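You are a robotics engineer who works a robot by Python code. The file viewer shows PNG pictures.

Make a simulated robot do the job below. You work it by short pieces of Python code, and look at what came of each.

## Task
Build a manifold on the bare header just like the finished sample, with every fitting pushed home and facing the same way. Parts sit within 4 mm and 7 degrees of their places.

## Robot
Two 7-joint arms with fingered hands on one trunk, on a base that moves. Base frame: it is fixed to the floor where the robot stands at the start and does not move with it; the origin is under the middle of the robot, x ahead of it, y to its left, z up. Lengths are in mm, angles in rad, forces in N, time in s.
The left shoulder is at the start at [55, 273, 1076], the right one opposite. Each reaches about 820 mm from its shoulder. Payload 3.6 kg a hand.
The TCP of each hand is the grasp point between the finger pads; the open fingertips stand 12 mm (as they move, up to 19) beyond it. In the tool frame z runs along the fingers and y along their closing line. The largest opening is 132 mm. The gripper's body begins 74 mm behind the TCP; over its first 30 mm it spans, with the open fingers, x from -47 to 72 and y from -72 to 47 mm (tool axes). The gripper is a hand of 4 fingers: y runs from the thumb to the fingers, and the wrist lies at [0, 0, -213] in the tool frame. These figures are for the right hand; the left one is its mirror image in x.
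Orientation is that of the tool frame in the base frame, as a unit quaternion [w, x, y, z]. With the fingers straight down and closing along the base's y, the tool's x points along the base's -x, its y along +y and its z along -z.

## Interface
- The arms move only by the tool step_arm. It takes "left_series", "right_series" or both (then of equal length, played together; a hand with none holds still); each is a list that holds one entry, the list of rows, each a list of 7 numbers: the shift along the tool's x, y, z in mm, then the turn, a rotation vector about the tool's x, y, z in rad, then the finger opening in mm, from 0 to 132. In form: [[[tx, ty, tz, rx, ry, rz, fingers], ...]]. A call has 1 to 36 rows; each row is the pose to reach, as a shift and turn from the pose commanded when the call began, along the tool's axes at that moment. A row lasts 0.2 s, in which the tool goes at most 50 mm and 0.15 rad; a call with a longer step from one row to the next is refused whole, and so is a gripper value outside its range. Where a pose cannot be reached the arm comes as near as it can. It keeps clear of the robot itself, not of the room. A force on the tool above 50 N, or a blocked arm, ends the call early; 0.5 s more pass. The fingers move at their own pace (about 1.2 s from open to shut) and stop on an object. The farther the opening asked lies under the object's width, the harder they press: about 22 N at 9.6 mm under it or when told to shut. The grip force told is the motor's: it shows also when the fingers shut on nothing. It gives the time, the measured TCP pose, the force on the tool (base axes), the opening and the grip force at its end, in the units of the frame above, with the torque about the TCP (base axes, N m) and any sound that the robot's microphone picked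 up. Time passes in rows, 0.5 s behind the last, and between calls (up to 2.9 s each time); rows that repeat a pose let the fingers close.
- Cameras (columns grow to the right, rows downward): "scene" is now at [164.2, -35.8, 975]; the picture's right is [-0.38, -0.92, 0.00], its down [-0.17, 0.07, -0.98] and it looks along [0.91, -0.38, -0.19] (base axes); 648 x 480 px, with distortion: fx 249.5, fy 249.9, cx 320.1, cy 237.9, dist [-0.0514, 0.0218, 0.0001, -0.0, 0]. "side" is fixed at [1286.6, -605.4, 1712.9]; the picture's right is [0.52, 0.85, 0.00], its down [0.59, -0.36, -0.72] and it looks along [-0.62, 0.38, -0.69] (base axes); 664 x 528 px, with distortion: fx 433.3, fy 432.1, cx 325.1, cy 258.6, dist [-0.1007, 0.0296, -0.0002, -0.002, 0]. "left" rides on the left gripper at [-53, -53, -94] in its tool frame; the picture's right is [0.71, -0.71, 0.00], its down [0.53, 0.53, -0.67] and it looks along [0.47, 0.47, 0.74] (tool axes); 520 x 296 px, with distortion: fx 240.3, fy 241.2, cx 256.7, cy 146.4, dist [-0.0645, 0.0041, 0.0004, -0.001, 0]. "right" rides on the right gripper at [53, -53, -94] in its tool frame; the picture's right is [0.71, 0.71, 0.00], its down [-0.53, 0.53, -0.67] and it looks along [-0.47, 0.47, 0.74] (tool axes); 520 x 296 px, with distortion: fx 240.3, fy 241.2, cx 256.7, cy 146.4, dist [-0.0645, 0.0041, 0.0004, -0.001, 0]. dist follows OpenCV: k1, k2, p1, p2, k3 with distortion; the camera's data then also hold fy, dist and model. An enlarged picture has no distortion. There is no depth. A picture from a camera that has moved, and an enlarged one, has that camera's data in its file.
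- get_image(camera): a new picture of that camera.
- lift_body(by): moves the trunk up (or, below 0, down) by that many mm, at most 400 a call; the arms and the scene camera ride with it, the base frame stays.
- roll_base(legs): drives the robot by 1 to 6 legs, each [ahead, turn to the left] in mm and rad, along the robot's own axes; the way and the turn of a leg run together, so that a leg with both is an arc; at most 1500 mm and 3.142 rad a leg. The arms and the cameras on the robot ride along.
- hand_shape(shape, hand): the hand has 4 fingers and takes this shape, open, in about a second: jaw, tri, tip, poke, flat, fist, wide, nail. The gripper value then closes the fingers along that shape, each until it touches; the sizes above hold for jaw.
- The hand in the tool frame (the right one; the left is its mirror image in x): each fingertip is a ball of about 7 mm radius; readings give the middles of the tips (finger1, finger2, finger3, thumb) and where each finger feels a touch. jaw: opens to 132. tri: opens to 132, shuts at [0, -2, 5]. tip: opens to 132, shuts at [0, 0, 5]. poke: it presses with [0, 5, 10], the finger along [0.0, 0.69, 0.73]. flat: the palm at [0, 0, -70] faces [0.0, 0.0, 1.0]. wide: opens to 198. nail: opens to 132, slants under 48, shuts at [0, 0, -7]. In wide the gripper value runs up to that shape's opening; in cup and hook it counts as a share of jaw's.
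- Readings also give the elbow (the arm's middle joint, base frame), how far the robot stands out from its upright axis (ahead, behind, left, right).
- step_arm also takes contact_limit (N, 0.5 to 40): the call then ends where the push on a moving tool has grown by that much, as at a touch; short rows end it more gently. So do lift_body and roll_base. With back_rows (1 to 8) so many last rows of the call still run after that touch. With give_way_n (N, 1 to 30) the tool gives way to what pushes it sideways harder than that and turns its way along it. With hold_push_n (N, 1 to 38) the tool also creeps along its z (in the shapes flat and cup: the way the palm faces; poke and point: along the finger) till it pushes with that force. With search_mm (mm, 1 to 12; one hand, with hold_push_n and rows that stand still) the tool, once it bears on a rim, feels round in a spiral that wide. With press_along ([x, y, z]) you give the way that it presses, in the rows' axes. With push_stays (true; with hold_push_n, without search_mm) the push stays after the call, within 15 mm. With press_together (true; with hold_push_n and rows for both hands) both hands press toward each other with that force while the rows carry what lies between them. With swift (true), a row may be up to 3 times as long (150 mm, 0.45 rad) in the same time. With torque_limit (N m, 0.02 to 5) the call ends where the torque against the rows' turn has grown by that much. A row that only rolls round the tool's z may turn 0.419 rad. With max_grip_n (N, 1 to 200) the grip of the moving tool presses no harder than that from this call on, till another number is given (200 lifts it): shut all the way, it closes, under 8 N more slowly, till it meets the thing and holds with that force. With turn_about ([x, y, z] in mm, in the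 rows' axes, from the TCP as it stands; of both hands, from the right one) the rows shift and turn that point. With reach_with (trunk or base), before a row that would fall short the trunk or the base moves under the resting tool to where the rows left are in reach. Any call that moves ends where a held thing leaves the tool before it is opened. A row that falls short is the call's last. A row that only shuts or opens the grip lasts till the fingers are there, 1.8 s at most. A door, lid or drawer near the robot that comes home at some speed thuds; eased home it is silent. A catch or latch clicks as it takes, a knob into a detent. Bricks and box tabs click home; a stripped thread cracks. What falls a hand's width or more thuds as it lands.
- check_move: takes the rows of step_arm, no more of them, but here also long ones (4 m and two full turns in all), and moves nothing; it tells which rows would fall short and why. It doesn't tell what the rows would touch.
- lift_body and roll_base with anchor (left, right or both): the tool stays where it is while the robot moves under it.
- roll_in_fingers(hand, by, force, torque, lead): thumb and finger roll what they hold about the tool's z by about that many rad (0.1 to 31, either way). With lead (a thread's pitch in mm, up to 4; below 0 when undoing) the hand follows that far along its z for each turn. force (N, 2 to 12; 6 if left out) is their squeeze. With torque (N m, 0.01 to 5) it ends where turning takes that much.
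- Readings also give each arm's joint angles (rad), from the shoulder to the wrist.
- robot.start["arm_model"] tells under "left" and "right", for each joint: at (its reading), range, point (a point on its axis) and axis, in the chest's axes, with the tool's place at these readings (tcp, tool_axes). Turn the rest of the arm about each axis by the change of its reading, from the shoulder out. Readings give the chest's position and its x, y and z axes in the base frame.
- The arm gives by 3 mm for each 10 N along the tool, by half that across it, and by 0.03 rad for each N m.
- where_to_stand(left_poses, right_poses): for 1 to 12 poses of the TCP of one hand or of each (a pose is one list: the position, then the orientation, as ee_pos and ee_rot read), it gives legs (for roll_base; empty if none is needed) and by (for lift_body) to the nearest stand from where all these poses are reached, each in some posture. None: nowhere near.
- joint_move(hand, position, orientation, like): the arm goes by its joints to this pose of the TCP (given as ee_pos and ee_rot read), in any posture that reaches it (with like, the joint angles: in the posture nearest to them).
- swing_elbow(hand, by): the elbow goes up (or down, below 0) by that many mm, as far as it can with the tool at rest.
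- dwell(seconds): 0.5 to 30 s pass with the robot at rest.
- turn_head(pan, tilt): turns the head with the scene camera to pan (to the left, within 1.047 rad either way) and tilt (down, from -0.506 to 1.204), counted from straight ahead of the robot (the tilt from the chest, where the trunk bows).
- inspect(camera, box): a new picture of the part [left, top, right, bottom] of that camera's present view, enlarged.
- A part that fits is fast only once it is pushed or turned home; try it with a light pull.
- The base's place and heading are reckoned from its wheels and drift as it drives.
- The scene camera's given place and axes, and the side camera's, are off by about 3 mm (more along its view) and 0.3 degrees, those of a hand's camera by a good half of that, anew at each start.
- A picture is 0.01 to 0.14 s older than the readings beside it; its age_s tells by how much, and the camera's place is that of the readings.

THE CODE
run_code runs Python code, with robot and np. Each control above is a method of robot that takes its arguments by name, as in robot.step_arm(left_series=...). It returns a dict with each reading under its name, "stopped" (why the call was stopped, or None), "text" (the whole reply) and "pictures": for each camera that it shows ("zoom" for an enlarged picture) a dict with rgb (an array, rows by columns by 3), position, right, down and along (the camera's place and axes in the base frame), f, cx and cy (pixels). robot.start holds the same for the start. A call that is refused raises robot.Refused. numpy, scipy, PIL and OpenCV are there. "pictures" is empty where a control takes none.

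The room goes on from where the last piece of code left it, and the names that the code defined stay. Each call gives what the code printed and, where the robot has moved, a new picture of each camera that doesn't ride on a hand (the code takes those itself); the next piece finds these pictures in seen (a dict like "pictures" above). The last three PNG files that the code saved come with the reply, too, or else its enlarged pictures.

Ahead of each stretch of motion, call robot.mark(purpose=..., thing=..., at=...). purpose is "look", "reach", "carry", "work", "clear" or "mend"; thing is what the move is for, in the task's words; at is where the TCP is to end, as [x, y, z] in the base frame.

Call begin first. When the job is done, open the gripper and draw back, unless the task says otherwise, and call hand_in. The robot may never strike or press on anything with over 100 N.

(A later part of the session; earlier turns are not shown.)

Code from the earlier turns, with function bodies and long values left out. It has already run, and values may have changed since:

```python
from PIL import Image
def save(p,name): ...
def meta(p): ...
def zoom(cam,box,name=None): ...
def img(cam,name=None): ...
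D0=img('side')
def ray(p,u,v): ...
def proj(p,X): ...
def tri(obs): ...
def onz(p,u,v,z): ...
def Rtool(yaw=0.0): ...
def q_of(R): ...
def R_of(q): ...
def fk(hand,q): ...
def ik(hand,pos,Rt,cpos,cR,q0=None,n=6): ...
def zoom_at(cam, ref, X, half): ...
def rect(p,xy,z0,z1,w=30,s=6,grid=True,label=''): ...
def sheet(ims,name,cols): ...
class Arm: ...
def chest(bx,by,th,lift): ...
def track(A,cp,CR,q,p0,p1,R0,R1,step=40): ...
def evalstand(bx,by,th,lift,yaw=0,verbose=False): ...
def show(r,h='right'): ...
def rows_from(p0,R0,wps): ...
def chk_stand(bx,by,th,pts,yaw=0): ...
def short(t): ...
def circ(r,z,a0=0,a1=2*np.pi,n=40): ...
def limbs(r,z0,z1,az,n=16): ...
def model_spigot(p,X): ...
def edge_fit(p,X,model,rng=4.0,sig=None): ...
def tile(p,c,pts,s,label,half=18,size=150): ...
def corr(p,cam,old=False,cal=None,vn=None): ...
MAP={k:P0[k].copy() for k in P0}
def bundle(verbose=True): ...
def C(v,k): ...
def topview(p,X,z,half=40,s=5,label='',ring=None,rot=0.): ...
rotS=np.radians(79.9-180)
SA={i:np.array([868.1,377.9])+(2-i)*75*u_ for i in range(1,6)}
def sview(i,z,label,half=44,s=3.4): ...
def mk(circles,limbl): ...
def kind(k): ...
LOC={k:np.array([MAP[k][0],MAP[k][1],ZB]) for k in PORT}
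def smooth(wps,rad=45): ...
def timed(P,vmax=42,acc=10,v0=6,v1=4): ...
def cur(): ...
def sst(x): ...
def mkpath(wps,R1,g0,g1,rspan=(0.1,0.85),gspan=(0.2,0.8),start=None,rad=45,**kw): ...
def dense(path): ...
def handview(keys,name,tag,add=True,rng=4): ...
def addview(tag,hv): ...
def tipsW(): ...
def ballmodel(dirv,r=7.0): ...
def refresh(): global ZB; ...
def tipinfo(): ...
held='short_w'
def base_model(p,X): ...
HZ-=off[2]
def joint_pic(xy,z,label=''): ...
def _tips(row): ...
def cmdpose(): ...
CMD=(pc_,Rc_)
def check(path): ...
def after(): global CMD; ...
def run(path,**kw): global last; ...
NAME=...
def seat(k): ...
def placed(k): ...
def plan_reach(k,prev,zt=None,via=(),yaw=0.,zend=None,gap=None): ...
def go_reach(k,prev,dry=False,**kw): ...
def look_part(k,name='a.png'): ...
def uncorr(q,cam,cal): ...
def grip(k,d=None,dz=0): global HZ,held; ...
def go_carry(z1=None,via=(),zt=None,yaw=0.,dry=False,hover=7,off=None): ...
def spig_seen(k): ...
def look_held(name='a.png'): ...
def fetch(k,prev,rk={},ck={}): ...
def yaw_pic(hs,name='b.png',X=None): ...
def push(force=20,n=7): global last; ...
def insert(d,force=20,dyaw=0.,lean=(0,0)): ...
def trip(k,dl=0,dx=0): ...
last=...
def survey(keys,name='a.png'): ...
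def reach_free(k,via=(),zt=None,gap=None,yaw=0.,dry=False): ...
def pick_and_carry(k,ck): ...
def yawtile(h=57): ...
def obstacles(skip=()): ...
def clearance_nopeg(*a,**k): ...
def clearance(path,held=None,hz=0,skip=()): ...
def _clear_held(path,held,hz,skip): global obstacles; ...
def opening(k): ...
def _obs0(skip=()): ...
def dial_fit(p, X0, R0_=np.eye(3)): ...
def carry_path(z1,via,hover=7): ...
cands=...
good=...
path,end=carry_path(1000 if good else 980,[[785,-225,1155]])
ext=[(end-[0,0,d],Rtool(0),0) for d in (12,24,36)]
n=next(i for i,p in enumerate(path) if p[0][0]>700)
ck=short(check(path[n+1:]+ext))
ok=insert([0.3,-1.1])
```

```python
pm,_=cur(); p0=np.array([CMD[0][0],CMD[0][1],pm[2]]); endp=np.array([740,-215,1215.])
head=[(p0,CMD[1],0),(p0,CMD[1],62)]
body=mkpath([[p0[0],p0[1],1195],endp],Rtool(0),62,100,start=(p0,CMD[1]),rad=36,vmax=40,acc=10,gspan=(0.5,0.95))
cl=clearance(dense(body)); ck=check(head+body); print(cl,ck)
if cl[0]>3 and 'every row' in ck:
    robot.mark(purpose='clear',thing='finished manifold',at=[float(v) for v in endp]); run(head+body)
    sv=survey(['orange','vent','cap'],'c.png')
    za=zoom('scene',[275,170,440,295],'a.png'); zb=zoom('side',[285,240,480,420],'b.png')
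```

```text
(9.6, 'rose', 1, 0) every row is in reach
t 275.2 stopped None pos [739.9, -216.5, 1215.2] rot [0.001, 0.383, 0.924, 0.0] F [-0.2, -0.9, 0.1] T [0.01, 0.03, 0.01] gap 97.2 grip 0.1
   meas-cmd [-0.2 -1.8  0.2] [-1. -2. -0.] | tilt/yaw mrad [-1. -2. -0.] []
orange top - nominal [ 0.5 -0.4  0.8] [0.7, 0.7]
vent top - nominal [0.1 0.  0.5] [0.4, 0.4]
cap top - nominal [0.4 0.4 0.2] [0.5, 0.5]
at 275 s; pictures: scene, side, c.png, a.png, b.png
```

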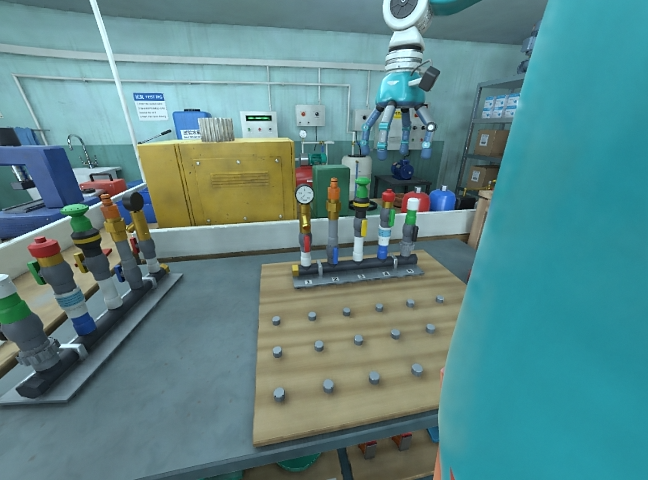

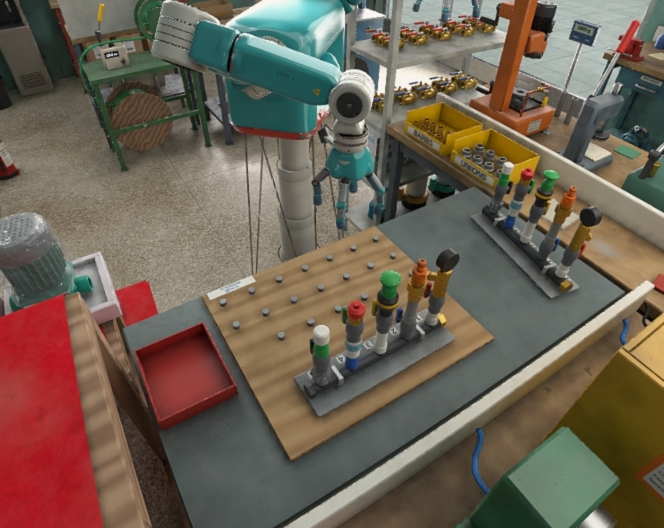

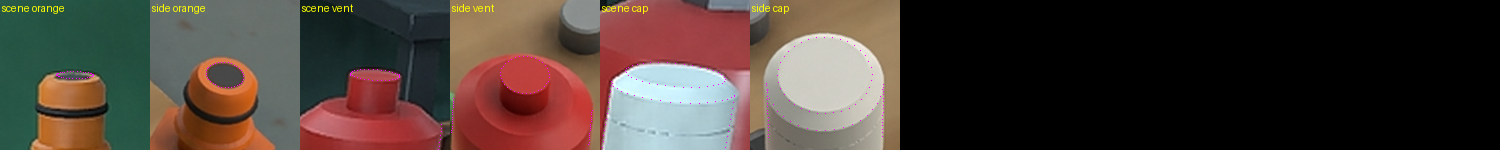

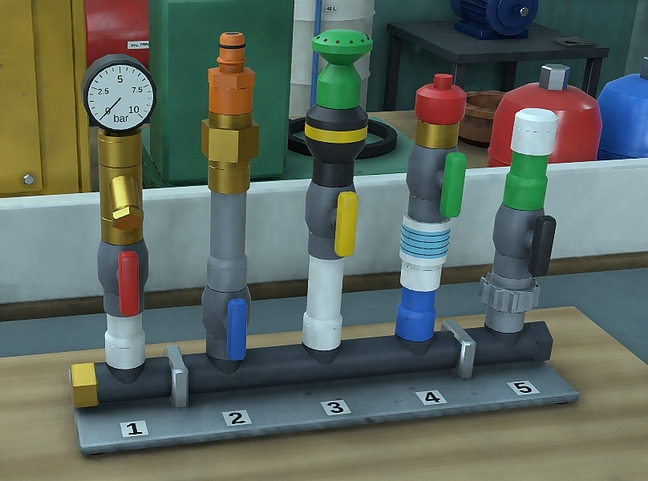

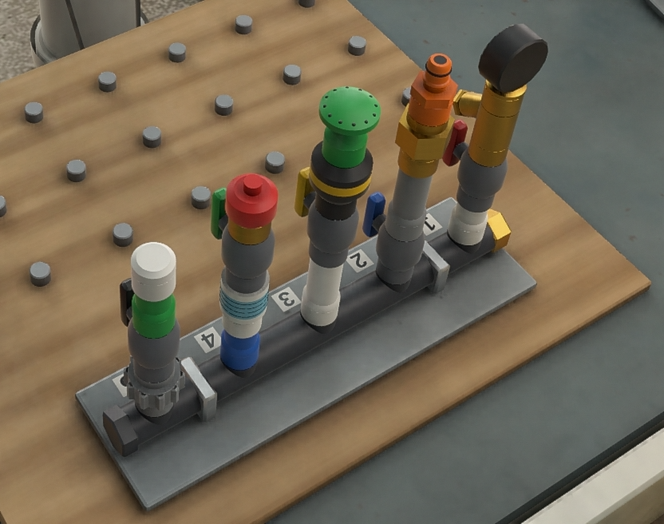

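```python
Sp=img('scene'); ims=[]
for k in ('v_red','v_blue','v_yellow','v_green','v_black'):
    X=LOC[k]; p=corr(zoom_at('side',D0,X+[-15,0,56],44),'side'); ims.append(topview(p,X,X[2]+56.5,half=44,s=3.4,label='built '+k))
for i,k in ((1,'v_red'),(2,'v_blue'),(3,'v_yellow'),(4,'v_green'),(5,'v_black')):
    X=np.array([*(SA[i]+MAP['v_red'][:2]*0+[-0.5,-1.5]),LOC[k][2]-12]); p=corr(zoom_at('side',D0,X+[0,15,56],44),'side'); ims.append(topview(p,X,X[2]+56.5,half=44,s=3.4,label='sample '+k,rot=rotS))
sheet(ims,'a.png',5)
zc=zoom('scene',[0,185,190,410],'b.png')
D9=img('side'); df=np.abs(D9['rgb'].astype(int)-D0['rgb'].astype(int)).max(2); Image.fromarray(np.clip(df*4,0,255).astype(np.uint8)).save('c.png')
```

```text
at 275 s; pictures: a.png, b.png, c.png
```

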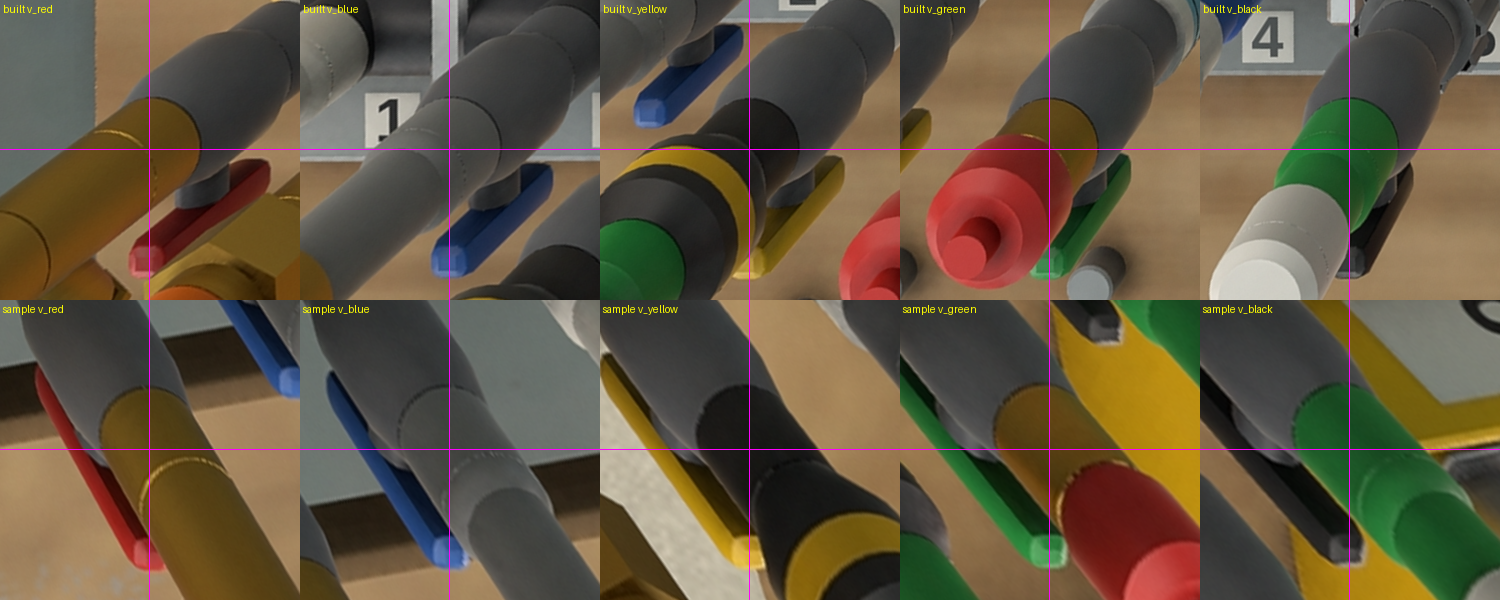

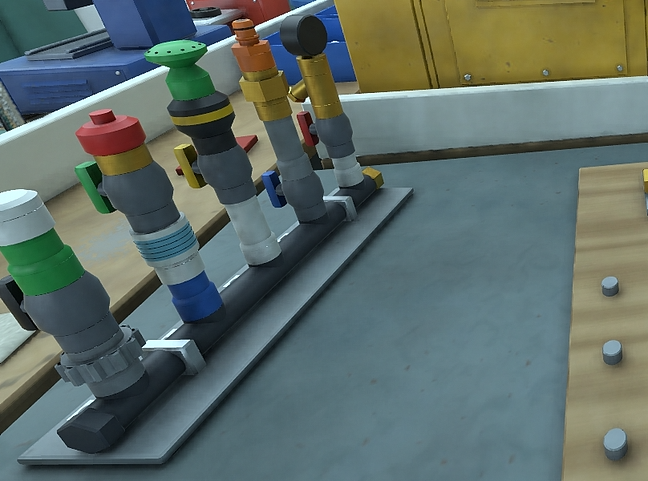

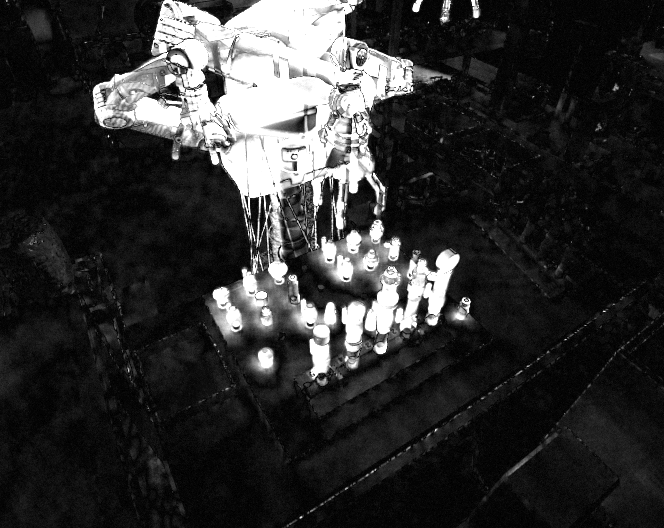

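Request:
hand_in()

```text
Handed in.
```

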